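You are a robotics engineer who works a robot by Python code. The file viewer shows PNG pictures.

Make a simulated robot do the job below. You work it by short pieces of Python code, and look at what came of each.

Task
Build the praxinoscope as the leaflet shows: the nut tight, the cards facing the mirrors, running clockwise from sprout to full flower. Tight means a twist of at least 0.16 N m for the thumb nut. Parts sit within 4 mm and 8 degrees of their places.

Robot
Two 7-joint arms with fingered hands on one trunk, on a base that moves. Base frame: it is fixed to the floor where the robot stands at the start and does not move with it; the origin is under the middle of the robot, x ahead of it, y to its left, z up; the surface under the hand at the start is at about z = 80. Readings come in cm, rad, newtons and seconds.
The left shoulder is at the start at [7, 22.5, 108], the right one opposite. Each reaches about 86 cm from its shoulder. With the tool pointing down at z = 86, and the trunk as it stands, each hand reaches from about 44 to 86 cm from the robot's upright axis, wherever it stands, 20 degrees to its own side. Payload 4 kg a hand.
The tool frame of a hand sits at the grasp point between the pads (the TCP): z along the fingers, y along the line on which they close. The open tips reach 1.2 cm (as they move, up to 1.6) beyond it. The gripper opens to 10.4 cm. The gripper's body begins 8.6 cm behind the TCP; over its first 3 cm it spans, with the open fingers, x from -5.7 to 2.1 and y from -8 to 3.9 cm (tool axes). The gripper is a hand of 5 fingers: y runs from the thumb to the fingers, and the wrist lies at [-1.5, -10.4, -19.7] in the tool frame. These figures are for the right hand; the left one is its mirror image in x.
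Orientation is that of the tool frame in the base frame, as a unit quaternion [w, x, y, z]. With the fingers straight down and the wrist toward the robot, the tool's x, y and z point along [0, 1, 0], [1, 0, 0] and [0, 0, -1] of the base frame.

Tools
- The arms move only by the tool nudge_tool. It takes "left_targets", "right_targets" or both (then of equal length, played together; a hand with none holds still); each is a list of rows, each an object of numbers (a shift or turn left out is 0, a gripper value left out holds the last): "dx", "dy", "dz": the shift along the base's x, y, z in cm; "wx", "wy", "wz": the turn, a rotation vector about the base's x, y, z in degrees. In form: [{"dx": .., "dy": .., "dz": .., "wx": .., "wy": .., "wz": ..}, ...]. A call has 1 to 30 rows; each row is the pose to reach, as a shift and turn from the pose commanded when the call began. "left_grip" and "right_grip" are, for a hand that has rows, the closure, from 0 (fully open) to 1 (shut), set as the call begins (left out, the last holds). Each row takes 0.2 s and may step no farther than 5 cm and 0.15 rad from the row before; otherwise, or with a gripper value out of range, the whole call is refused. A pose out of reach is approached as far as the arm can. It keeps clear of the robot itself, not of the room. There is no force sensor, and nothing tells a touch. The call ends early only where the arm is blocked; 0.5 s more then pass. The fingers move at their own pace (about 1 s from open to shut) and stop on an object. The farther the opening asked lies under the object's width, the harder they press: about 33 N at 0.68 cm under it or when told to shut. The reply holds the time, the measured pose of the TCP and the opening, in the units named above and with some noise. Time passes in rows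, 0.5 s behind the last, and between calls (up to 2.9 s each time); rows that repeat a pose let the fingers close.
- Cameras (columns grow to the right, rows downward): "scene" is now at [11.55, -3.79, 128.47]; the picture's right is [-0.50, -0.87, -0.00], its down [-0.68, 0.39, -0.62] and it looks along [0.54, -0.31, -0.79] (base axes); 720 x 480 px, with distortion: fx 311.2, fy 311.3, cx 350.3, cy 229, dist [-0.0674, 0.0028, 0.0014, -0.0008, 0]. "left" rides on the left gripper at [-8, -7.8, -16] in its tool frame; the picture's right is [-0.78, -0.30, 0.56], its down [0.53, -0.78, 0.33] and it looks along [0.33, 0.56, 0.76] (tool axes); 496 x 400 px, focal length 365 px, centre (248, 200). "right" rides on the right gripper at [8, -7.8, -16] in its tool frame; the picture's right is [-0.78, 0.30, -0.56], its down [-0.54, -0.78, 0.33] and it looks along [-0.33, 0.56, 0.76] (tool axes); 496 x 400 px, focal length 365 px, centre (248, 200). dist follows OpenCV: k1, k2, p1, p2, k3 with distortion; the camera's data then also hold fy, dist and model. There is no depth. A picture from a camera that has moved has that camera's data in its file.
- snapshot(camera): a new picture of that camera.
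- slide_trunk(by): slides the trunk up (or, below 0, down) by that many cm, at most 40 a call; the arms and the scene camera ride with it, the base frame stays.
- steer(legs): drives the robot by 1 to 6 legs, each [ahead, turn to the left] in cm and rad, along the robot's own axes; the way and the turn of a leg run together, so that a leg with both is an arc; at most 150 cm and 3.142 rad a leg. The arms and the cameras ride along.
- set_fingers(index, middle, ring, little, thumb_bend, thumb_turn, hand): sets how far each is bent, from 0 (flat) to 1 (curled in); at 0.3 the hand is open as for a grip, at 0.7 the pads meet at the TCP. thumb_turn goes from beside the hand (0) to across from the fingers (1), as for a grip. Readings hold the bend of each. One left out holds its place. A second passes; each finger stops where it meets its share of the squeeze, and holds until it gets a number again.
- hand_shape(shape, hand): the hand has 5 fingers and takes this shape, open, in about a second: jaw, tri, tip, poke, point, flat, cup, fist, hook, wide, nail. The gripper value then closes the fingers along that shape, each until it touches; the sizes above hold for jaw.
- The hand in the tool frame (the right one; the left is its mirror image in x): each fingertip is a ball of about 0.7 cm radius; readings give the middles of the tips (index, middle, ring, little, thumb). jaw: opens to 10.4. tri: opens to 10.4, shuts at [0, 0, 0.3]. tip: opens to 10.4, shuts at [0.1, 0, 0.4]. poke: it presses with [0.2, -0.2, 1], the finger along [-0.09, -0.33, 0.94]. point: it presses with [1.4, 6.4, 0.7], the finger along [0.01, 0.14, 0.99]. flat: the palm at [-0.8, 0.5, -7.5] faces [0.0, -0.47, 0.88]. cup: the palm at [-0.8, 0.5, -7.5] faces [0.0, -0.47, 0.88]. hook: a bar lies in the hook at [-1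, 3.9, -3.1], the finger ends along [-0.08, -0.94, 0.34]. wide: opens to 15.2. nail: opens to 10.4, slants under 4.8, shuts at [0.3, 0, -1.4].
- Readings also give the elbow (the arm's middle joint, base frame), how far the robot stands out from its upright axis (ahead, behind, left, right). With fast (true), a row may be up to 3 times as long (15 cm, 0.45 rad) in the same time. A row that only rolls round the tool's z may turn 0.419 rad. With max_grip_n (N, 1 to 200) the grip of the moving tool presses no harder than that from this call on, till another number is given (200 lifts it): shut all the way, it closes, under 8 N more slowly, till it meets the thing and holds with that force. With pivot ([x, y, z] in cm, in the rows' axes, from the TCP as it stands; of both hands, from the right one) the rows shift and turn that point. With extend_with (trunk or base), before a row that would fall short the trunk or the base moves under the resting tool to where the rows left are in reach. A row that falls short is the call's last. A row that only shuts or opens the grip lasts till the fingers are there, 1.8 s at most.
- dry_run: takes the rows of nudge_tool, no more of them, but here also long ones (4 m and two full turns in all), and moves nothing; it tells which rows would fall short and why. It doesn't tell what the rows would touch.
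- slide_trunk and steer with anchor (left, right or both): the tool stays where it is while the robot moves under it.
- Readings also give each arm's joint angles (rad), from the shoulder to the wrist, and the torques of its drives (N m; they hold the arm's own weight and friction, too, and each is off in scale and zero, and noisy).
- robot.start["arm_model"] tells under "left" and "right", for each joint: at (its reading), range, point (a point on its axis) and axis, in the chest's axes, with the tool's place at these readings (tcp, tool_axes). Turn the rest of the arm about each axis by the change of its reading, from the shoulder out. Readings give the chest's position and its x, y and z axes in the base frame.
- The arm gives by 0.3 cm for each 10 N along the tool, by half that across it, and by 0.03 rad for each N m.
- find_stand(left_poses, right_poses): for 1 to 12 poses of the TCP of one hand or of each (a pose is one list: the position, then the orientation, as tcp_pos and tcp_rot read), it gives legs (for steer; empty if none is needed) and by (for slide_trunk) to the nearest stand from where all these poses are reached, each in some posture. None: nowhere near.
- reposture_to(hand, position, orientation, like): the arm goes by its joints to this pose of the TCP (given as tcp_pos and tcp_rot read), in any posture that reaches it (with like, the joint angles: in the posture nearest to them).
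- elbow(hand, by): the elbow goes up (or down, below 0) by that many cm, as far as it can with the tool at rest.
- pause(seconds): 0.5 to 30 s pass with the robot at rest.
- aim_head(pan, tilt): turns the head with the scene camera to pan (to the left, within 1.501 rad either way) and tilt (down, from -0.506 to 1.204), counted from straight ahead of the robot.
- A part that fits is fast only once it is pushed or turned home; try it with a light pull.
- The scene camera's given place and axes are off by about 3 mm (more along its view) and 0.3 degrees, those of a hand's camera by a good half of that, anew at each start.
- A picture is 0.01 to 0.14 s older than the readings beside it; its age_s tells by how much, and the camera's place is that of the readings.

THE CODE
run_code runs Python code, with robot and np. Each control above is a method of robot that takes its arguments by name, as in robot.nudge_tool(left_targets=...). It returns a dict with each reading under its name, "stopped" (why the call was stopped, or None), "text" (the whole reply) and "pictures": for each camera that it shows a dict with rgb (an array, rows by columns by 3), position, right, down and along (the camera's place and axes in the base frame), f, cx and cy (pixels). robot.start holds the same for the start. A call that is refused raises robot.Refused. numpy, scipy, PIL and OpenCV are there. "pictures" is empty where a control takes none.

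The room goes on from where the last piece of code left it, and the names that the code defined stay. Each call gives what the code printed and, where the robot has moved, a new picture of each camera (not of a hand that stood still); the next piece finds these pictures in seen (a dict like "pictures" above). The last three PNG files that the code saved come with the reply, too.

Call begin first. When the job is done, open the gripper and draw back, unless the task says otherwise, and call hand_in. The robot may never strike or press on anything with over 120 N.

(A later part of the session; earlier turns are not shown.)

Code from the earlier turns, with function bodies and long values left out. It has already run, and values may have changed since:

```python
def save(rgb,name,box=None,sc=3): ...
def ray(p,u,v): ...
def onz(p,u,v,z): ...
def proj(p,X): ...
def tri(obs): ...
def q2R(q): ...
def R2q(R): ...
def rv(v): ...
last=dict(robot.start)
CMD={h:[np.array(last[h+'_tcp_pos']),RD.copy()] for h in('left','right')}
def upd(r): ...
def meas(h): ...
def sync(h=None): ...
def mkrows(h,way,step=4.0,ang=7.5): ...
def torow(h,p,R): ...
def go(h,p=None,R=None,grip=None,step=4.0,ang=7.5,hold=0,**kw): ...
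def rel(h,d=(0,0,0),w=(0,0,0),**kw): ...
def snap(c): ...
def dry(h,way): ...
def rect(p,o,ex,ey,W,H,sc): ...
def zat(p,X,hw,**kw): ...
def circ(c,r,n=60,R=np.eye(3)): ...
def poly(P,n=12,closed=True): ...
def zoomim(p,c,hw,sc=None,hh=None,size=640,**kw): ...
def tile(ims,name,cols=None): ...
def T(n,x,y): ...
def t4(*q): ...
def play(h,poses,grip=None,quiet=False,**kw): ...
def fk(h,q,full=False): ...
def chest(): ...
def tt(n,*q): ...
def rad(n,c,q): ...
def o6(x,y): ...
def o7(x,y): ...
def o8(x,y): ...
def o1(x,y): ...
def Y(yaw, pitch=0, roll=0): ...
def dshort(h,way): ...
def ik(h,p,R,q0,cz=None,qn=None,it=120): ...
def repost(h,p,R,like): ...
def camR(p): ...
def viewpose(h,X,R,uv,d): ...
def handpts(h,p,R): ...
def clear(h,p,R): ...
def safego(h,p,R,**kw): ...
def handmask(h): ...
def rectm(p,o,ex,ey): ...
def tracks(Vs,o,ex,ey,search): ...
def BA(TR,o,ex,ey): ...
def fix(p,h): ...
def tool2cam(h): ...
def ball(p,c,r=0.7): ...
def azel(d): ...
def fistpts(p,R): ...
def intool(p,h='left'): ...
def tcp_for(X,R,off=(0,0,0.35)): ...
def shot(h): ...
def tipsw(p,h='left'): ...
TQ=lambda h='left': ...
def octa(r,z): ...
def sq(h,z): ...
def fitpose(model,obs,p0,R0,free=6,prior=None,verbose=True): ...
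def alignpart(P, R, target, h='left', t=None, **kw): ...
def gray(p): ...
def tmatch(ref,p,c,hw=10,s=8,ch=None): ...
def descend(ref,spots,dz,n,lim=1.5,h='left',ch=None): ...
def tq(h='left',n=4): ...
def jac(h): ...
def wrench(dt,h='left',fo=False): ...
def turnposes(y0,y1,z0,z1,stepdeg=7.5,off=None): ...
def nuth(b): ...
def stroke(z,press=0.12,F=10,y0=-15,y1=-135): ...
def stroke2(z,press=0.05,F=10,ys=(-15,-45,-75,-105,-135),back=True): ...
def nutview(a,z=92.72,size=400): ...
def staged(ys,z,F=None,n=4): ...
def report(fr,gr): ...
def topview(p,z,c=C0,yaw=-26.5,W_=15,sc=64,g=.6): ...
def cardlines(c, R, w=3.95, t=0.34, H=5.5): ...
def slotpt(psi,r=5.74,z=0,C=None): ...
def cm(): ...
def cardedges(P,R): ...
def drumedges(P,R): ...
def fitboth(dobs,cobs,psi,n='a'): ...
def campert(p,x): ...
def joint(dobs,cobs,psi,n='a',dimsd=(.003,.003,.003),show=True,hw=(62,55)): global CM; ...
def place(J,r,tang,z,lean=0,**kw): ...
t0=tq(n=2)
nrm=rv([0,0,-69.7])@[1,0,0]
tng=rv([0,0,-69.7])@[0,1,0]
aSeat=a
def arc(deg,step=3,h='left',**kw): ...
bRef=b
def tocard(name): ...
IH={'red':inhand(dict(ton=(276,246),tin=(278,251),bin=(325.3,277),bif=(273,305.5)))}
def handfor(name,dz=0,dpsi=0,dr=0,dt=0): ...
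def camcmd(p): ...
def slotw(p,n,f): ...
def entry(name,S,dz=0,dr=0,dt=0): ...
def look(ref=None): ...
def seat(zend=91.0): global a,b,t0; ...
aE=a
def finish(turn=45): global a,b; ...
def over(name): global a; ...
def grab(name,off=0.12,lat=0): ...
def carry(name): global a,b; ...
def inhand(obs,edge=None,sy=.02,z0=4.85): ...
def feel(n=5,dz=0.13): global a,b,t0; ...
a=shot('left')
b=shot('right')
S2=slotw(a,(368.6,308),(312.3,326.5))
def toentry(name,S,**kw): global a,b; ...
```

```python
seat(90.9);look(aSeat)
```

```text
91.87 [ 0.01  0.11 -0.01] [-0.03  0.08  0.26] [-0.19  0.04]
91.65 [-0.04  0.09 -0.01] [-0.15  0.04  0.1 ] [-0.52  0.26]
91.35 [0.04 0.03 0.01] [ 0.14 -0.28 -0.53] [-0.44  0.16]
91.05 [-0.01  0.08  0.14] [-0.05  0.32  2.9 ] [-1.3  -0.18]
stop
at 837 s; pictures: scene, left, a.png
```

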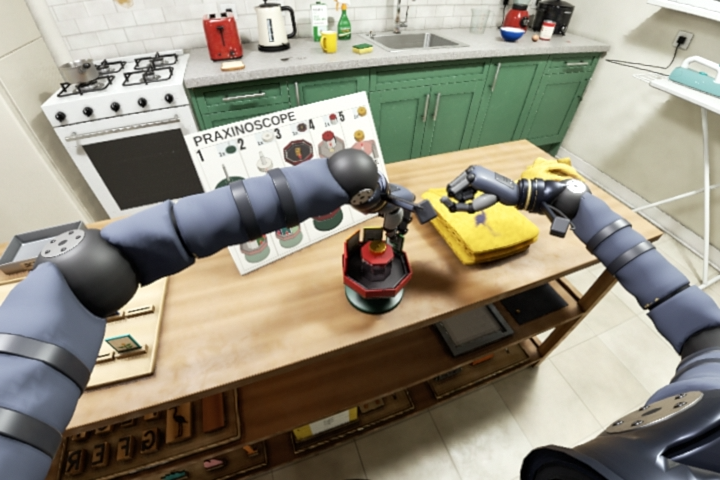

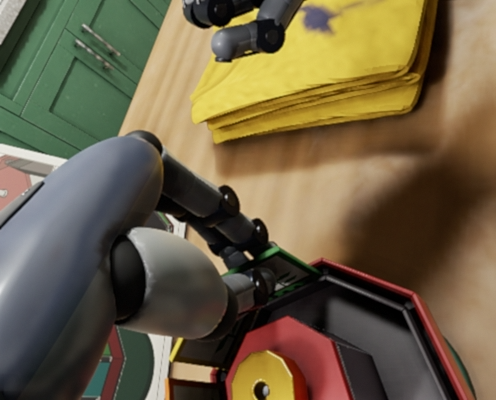

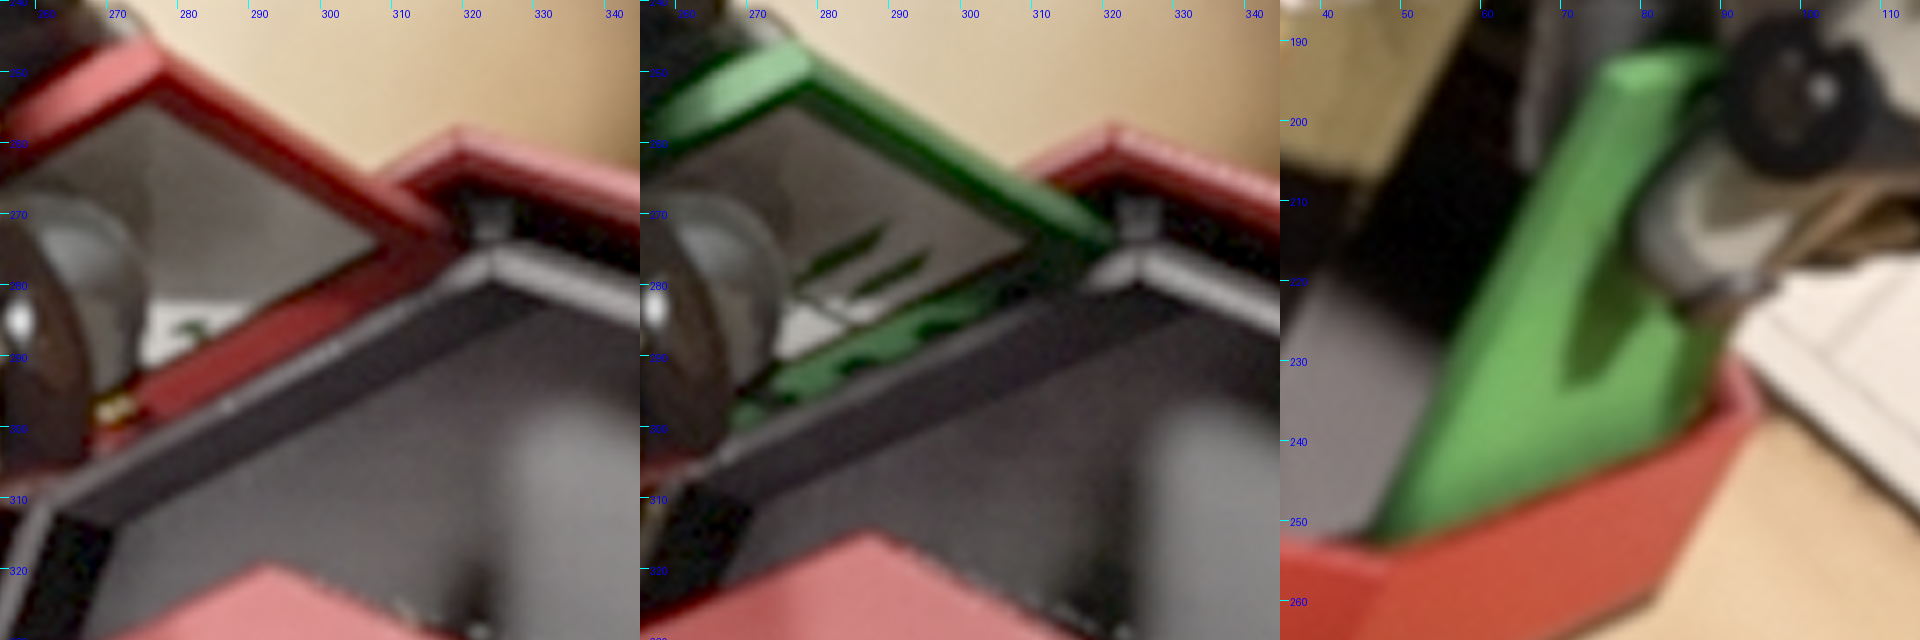

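```python
print(last['left_elbow'])
finish(45.5);print(last['left_elbow'],last['left_joint angles'],last['chest position'])
```

```text
[29.22, -21.15, 108.55]
left at [ 34.2  -60.74  93.35] err [-0.05  0.    0.  ] [-0.05  0.22  0.11] w 1.24 t 844.6
rim vs ref (array([-0.27, -0.17]), 0.9841883182525635)
[28.22, -23.82, 110.67] [1.559, -0.185, -1.506, 1.349, 0.838, -1.496, 1.41] [-13.38, -28.88, 110.62]
at 845 s; pictures: scene, left, a.png
```

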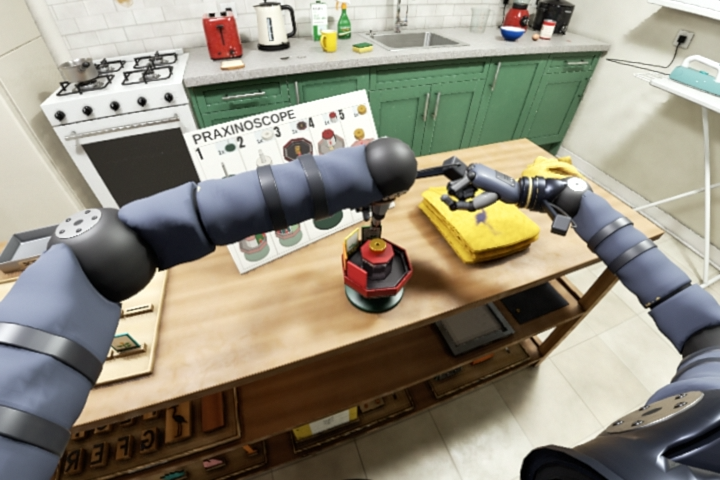

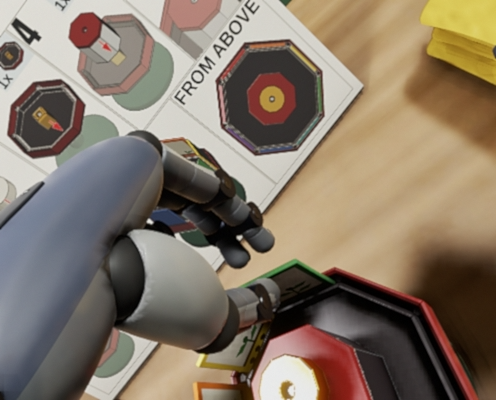

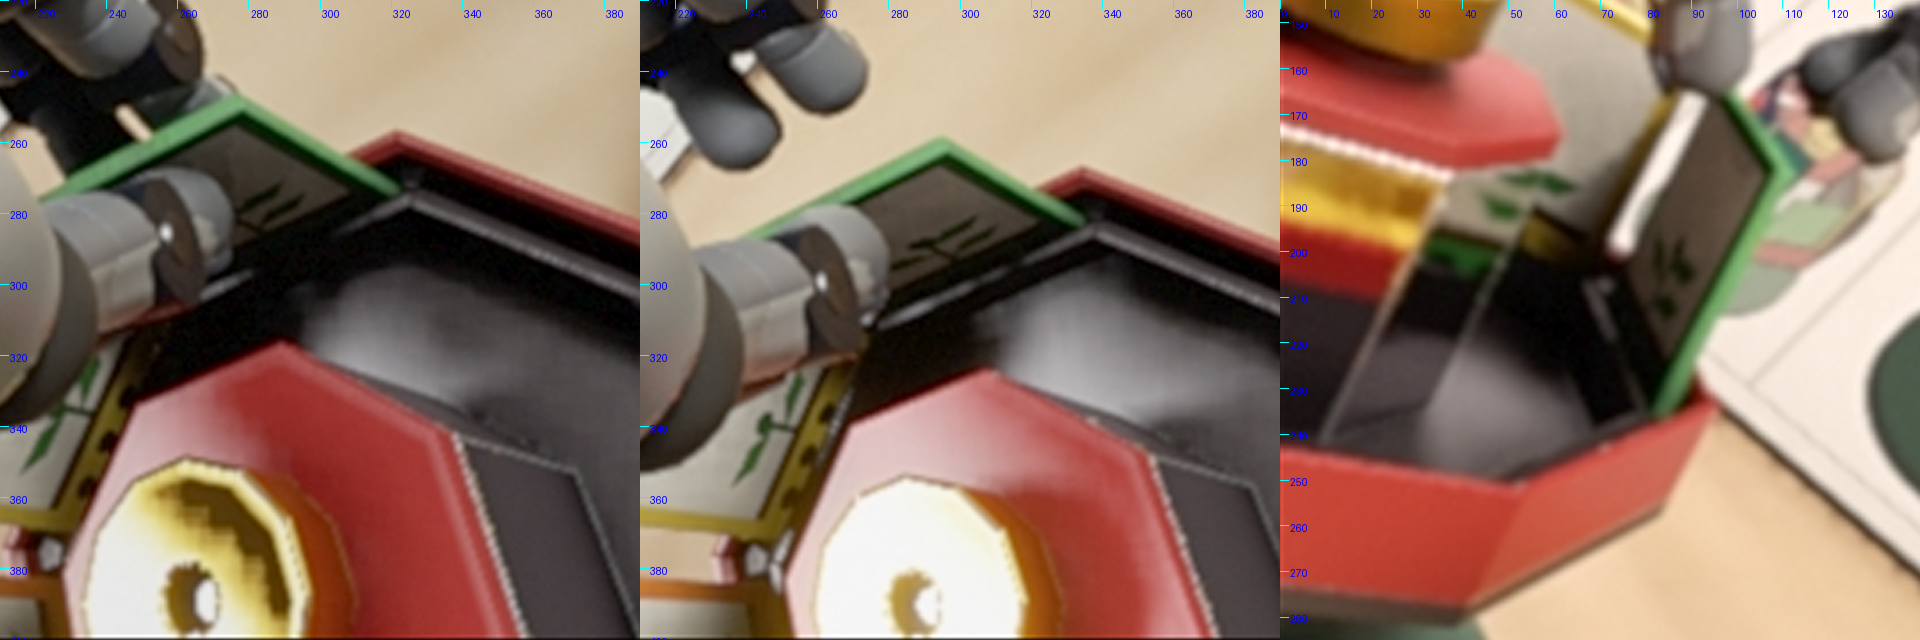

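```python
over('teal')
```

```text
left at [ 39.22 -13.47  88.94] err [0.06 0.06 0.07] [-0.14  0.18  0.05] w 2.06 t 851.0
at 851 s; pictures: scene, left, a.png
```

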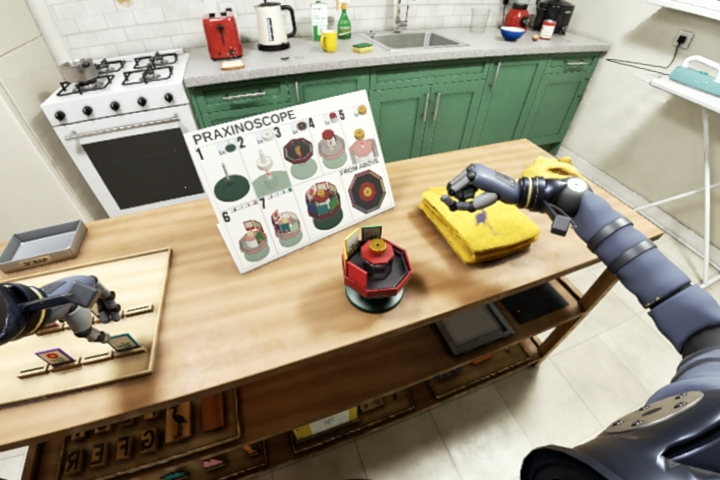

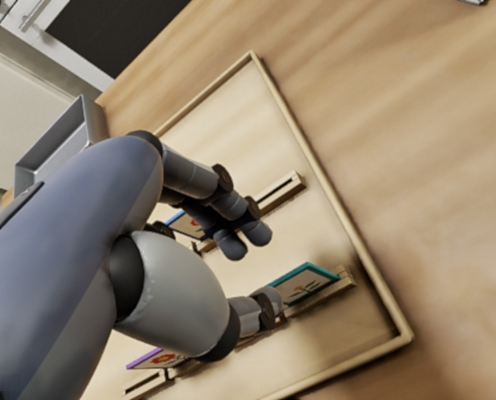

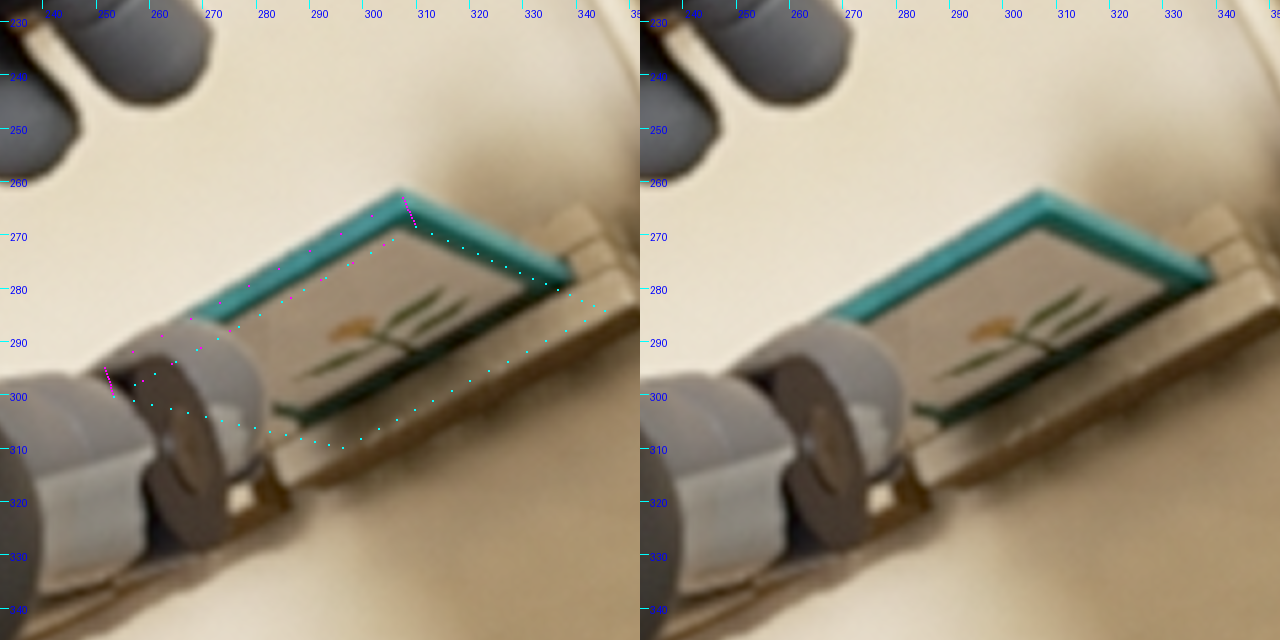

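```python
aG=grab('teal',0.1,0.0)
IH['teal']=IH['green']
carry('teal');print(tmatch(aG,a,(277,256)),tmatch(aG,a,(285,292),hw=6))
tile([zoomim(a,(320,290),65,gain=.6,size=1100)],'e.png',1)
```

```text
left at [ 39.11 -13.64  85.46] err [ 0.04 -0.14 -0.14] [-0.23  0.11  0.14] w 0.02 t 854.1
left at [ 39.03 -13.38  91.3 ] err [-0.04  0.12  0.1 ] [-0.14  0.18  0.14] w 0.02 t 856.4
[-0.89  0.39  0.44  0.94  0.62  0.32  0.11 -0.92  0.29]
(array([ 0.2, -0.9]), 0.870036244392395) (array([0.05, 0.97]), 0.8170507550239563)
at 863 s; pictures: scene, left, a.png, e.png
```

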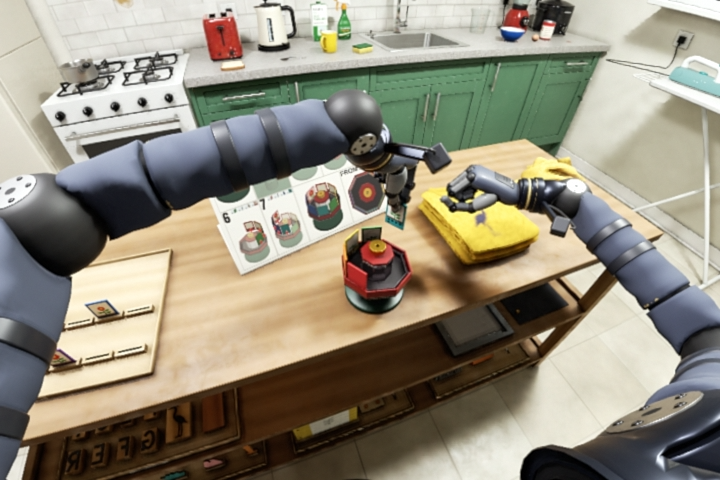

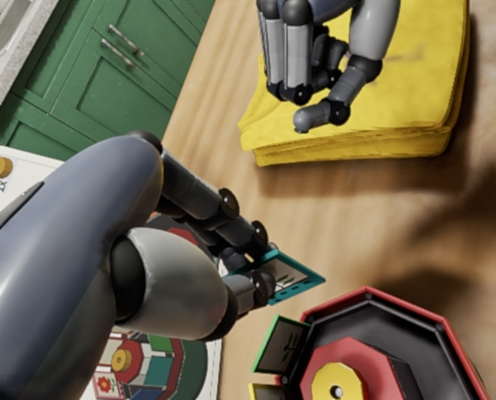

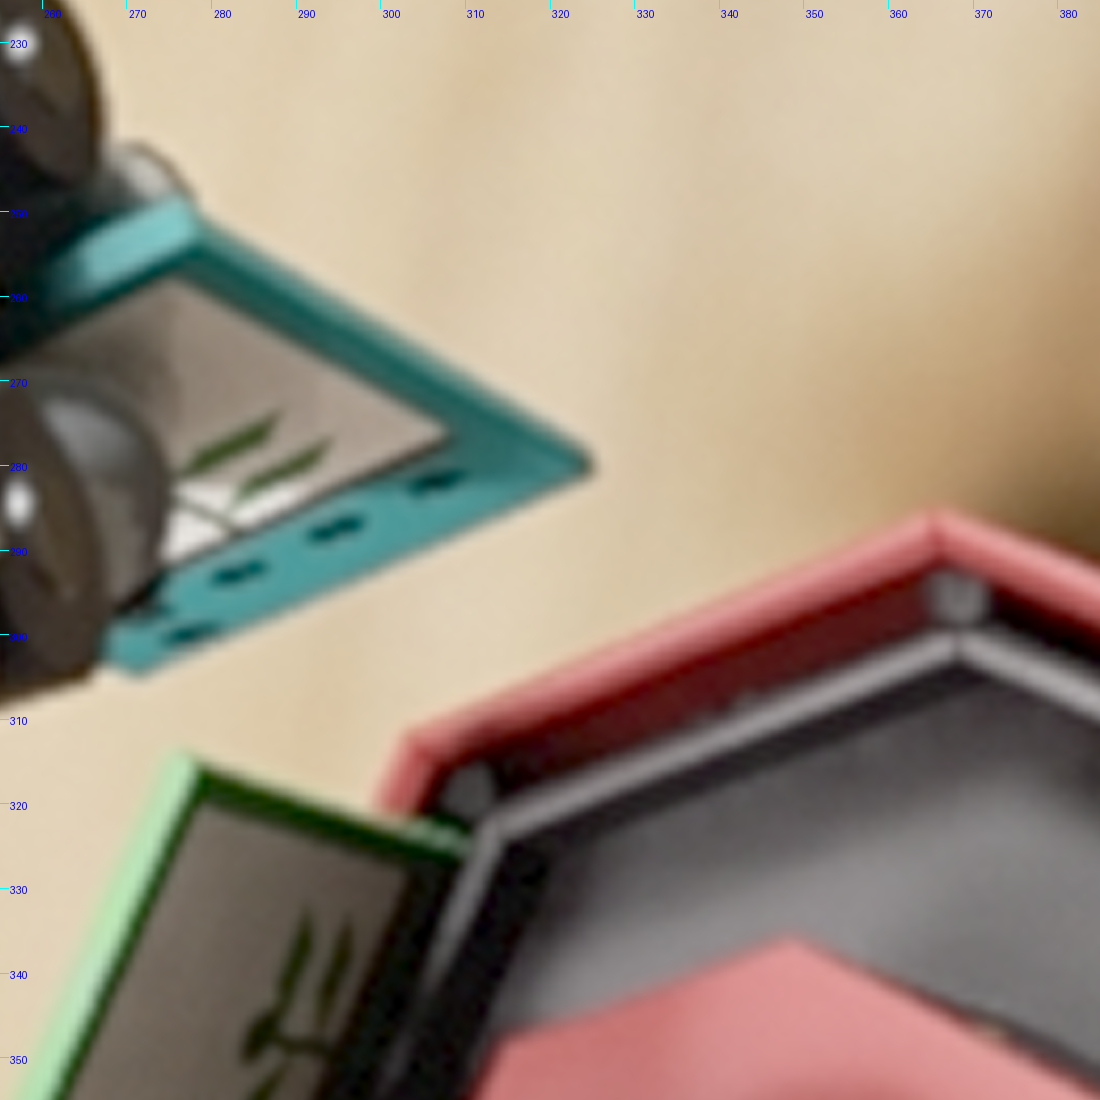

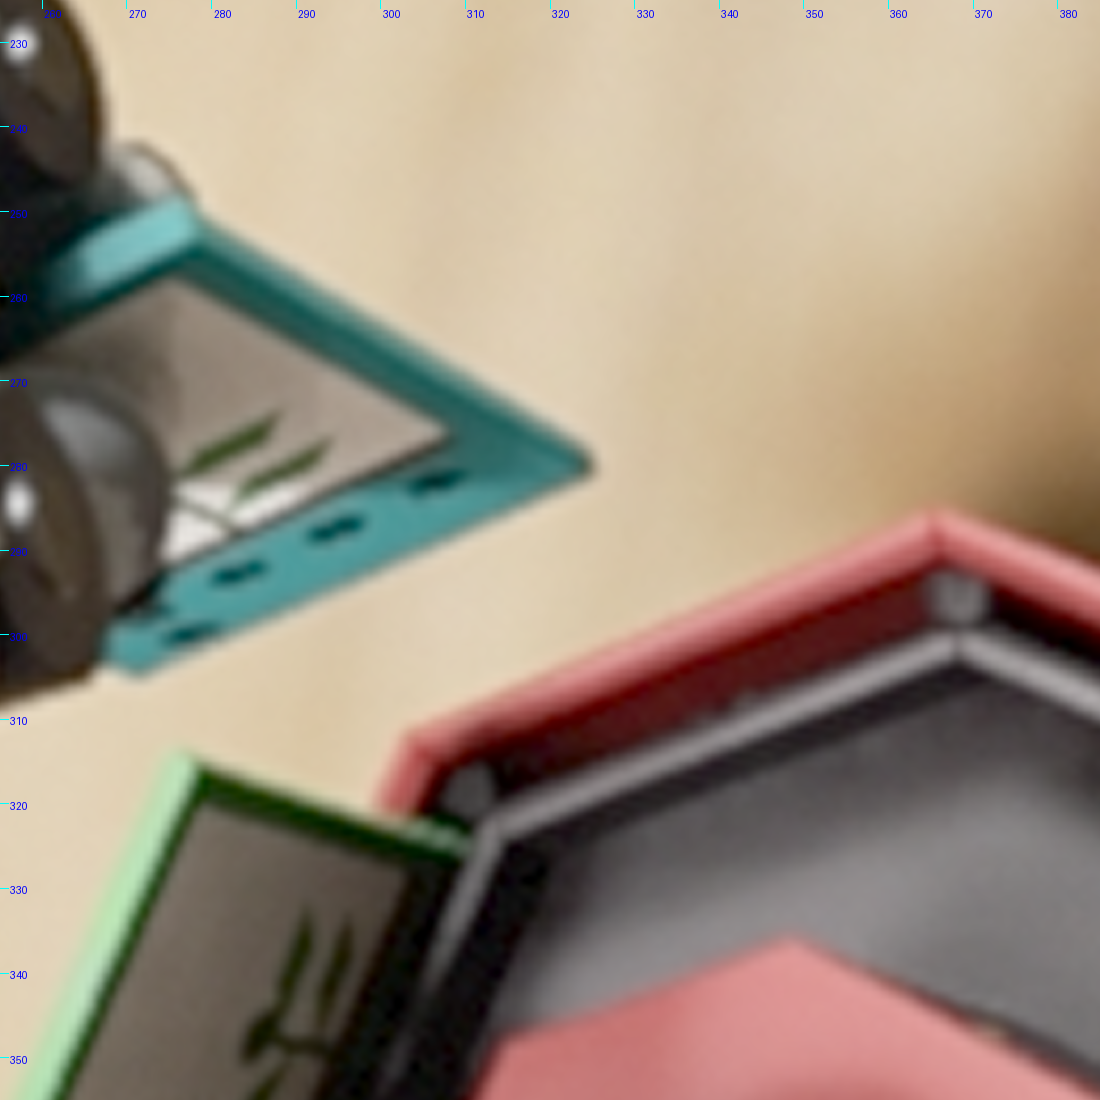

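```python
IH['teal']=inhand(dict(ton=(276.5,248),tin=(278.5,253.3),bin=(325.7,280.6),bif=(271.3,305.3)))
S2=slotw(a,(368.2,301.3),(313.3,322.8));print(S2)
toentry('teal',S2)
```

```text
inhand [ 0.13 -0.4   4.84] [3.85 0.99 3.55] pinch [ 0.04 -0.07 -0.  ] res [ 0.2 -0.  -0.2  0.1  0.  -0.1  0.1  0. ]
(array([ 30.78, -63.5 ,  87.52]), np.float64(-70.67272683462973), np.float64(4.458179074574592))
left at [ 30.82 -64.13  92.45] err [-0.01 -0.17 -0.05] [0.35 0.22 0.02] w 0.02 t 865.4
at 865 s; pictures: scene, left, a.png
```

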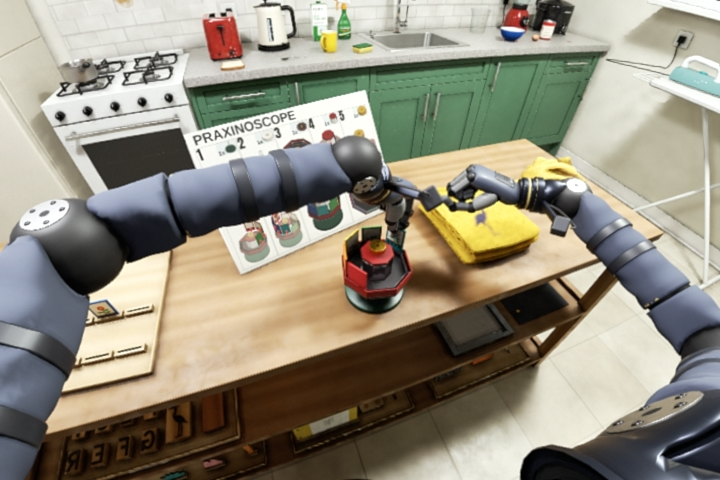

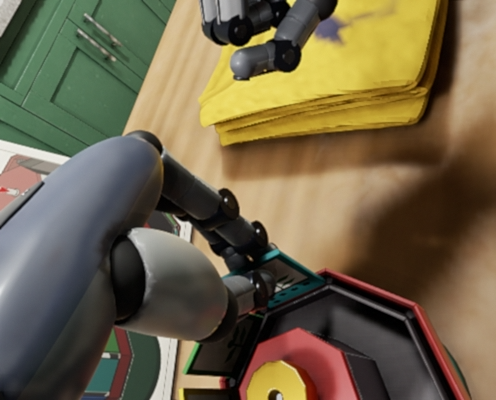

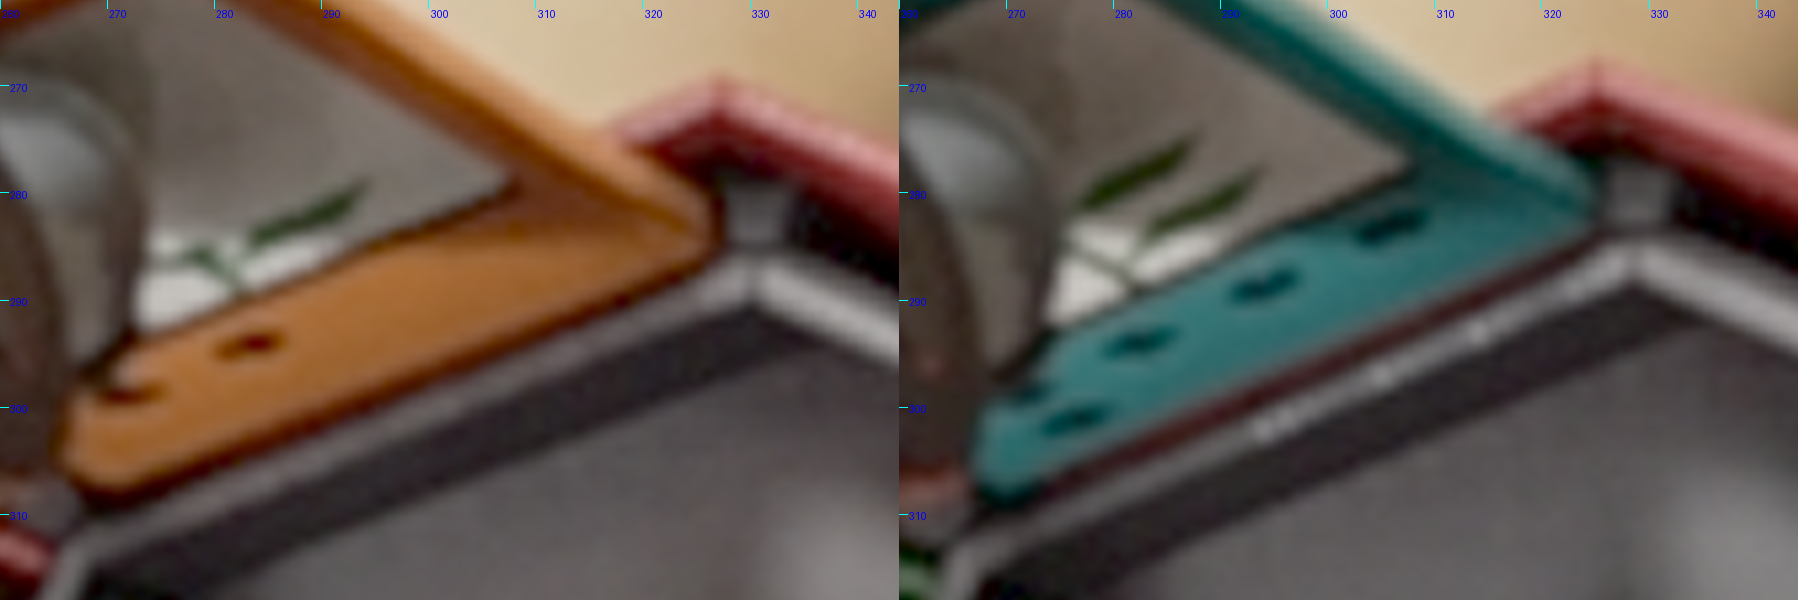

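```python
def feel(n=5,dz=0.13):
    global a,b,t0
    t0=tq(n=3);ref=shot('left');ok=True;ims=[]
    for i in range(n):
        rel('left',(0,0,-dz),step=0.15,quiet=True);F=wrench(tq(n=2)-t0,fo=True);p=shot('left');d,m=tmatch(ref,p,(277,253));d2,m=tmatch(ref,p,(290,284),hw=6,s=5)
        print(round(CMD['left'][0][2],2),meas('left')[0]-CMD['left'][0],F,d,d2);ims.append(zoomim(p,(302,290),42,hh=28,gain=.55))
        if F[2]>1.2 or np.linalg.norm(d)>2.6: print('stop');ok=False;break
    a=shot('left');b=shot('right');tile(ims,'c.png',3);return ok
rel('left',tng*0.07-nrm*0.03,quiet=True)
feel(5)
```

```text
92.37 [-0.13  0.01 -0.02] [-0.02 -0.15  0.43] [ 0.68 -0.32] [-1.32 -0.27]
92.24 [-0.13  0.03 -0.07] [ 0.08 -0.11  0.07] [ 0.54 -0.28] [-0.79  0.02]
92.11 [-0.02 -0.01 -0.02] [-0.32  0.23  0.45] [-0.55 -0.06] [-0.17 -0.03]
91.98 [-0.04 -0.05 -0.02] [-0.28  0.17  0.3 ] [-0.18  0.53] [ 0.58 -0.05]
91.85 [-0.04  0.   -0.03] [0.02 0.03 0.31] [-0.16  0.57] [-0.01  0.06]
at 875 s; pictures: scene, left, c.png
```

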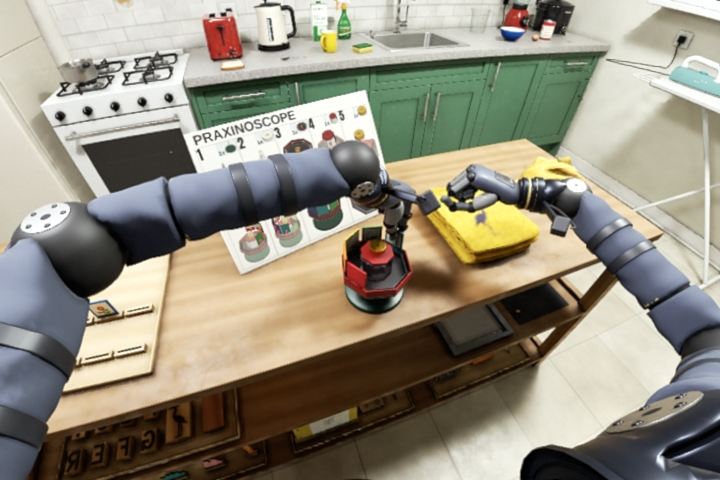

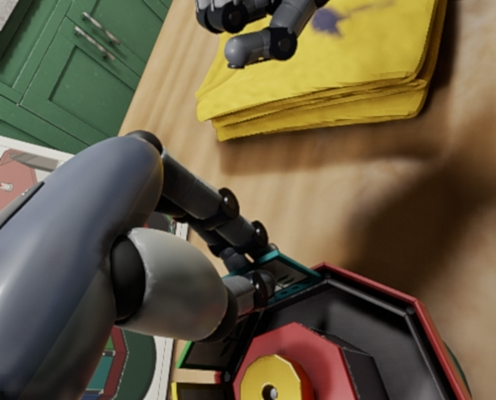

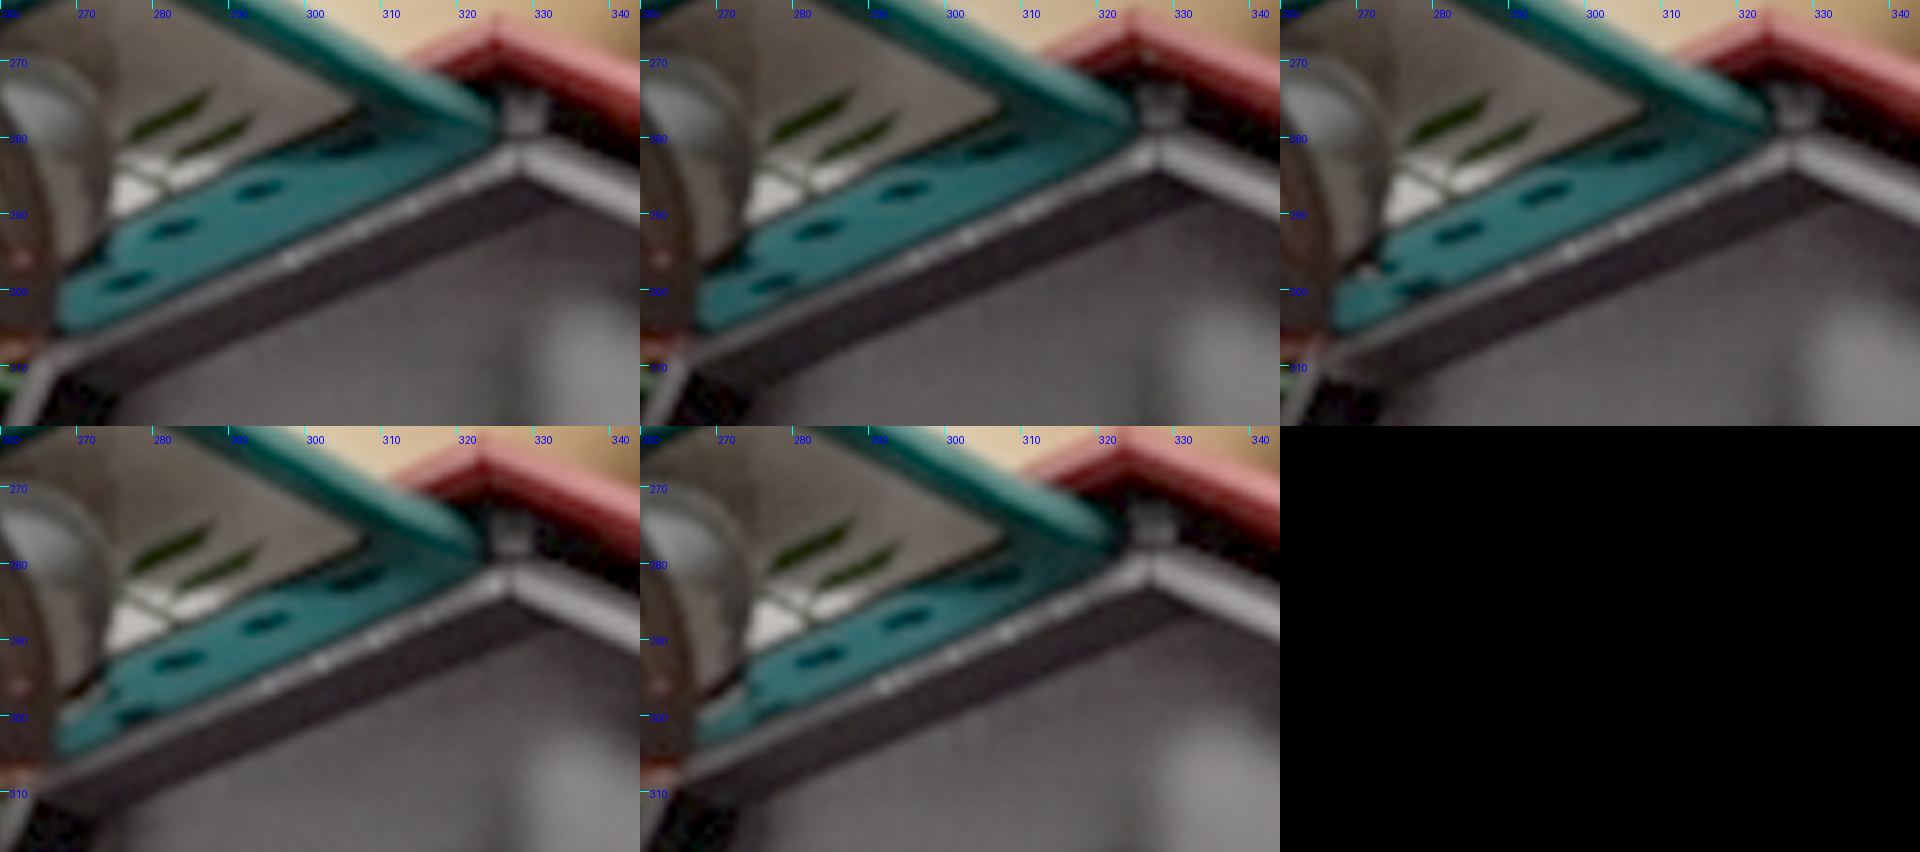

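```python
seat(90.9)
tile([zoomim(aSeat,(300,285),45,gain=.55),zoomim(a,(300,285),45,gain=.55),zoomim(b,(75,225),40,gain=.8)],'c.png',3)
if CMD['left'][0][2]<91.25: finish(45.3)
```

```text
91.63 [ 0.01  0.12 -0.04] [-0.14 -0.06  0.4 ] [0.2  0.32]
91.41 [ 0.03 -0.07 -0.06] [-0.09 -0.6  -0.68] [-0.05  0.09]
91.11 [-0.12  0.01  0.15] [-0.09  0.13  2.69] [ 1.02 -0.74]
stop
left at [ 34.4  -60.86  93.34] err [ 0.11 -0.05 -0.07] [-0.09  0.31  0.18] w 1.32 t 889.5
rim vs ref (array([0.35, 1.07]), 0.9883207082748413)
at 889 s; pictures: scene, left, c.png, a.png
```

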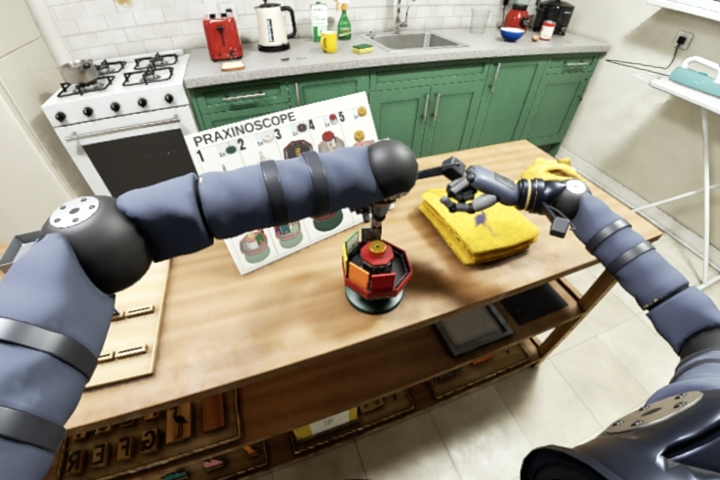

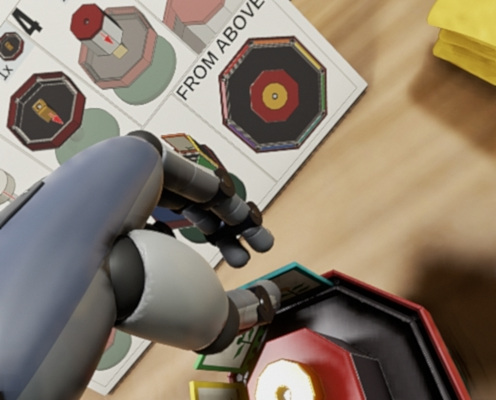

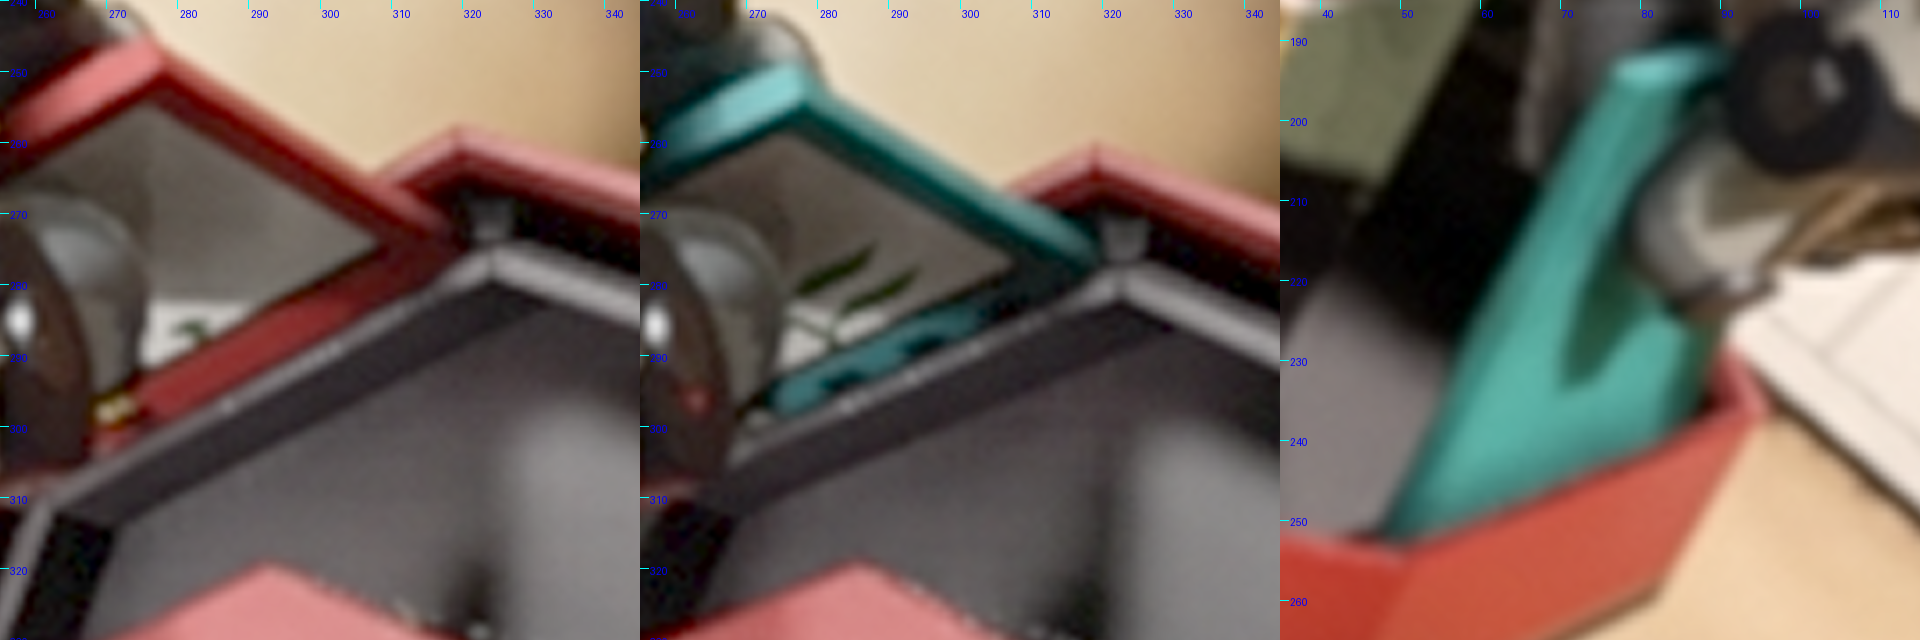

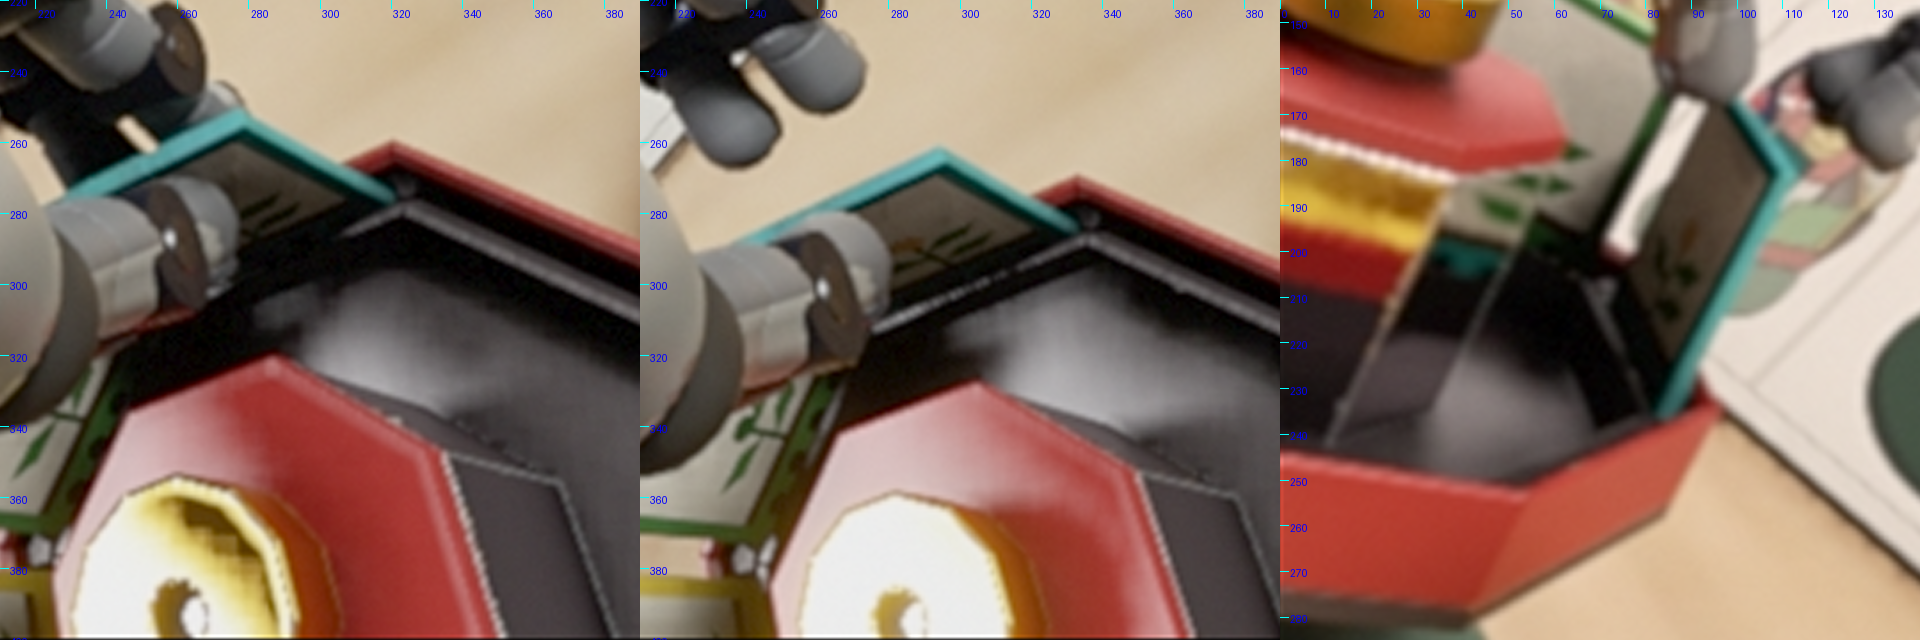

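```python
over('blue')
```

```text
left at [ 48.72 -10.21  88.89] err [-0.03  0.13  0.02] [0.04 0.32 0.3 ] w 2.07 t 896.1
at 896 s; pictures: scene, left, a.png
```

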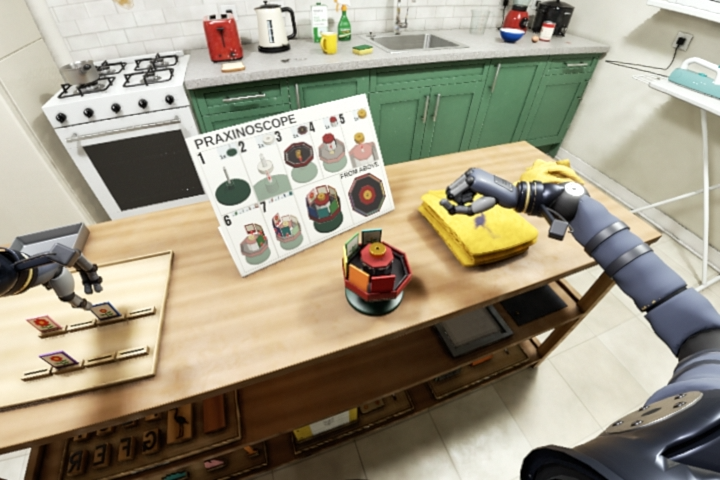

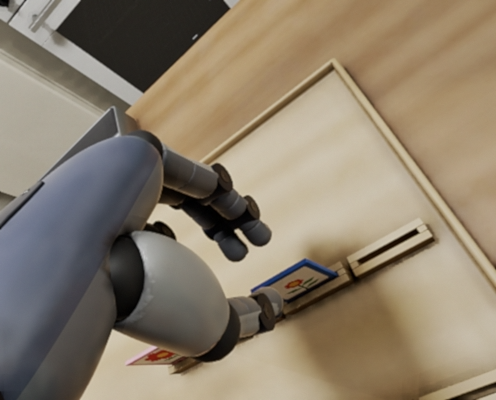

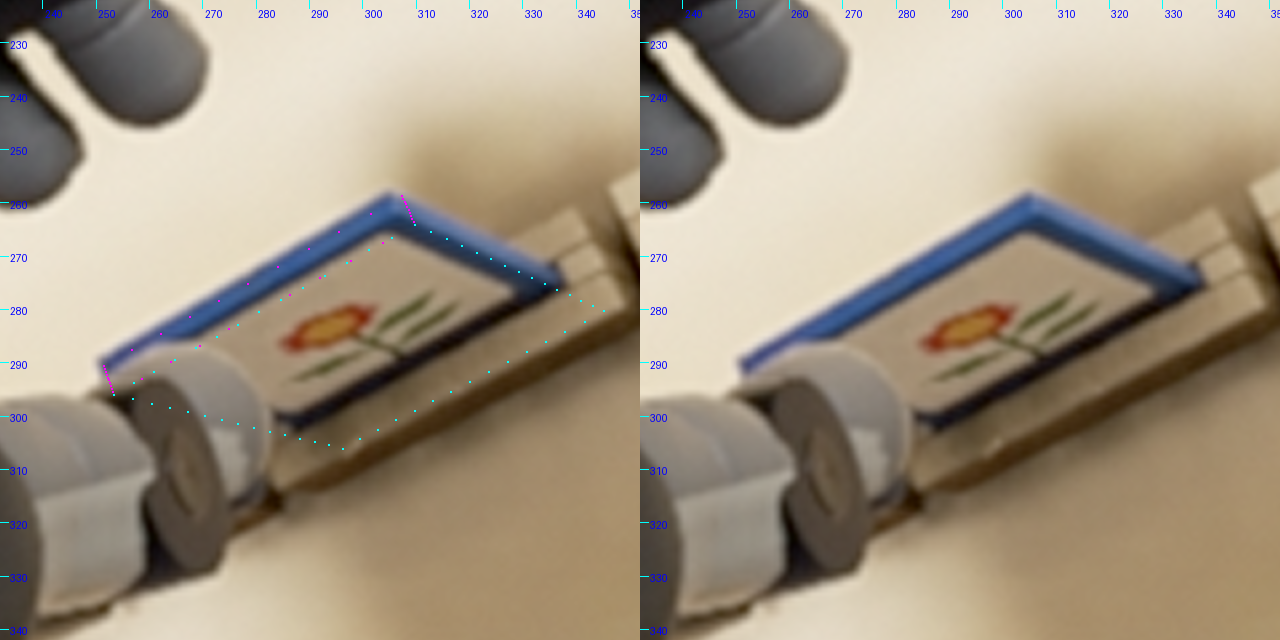

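```python
aG=grab('blue',0.27,0.03)
IH['blue']=IH['teal']
carry('blue');print(tmatch(aG,a,(277,256)),tmatch(aG,a,(285,292),hw=6))
```

```text
left at [ 48.81 -10.3   85.63] err [-0.02  0.03  0.03] [0.02 0.16 0.21] w 0.06 t 899.2
left at [ 48.95 -10.26  91.3 ] err [0.12 0.07 0.1 ] [-0.07  0.09  0.14] w 0.06 t 901.7
[-0.7   0.51  0.4   0.83  0.62  0.41  0.03 -0.85  0.24]
(array([ 1.16, -0.04]), 0.8802288174629211) (array([-0.28,  0.83]), 0.8962022662162781)
at 908 s; pictures: scene, left, a.png
```

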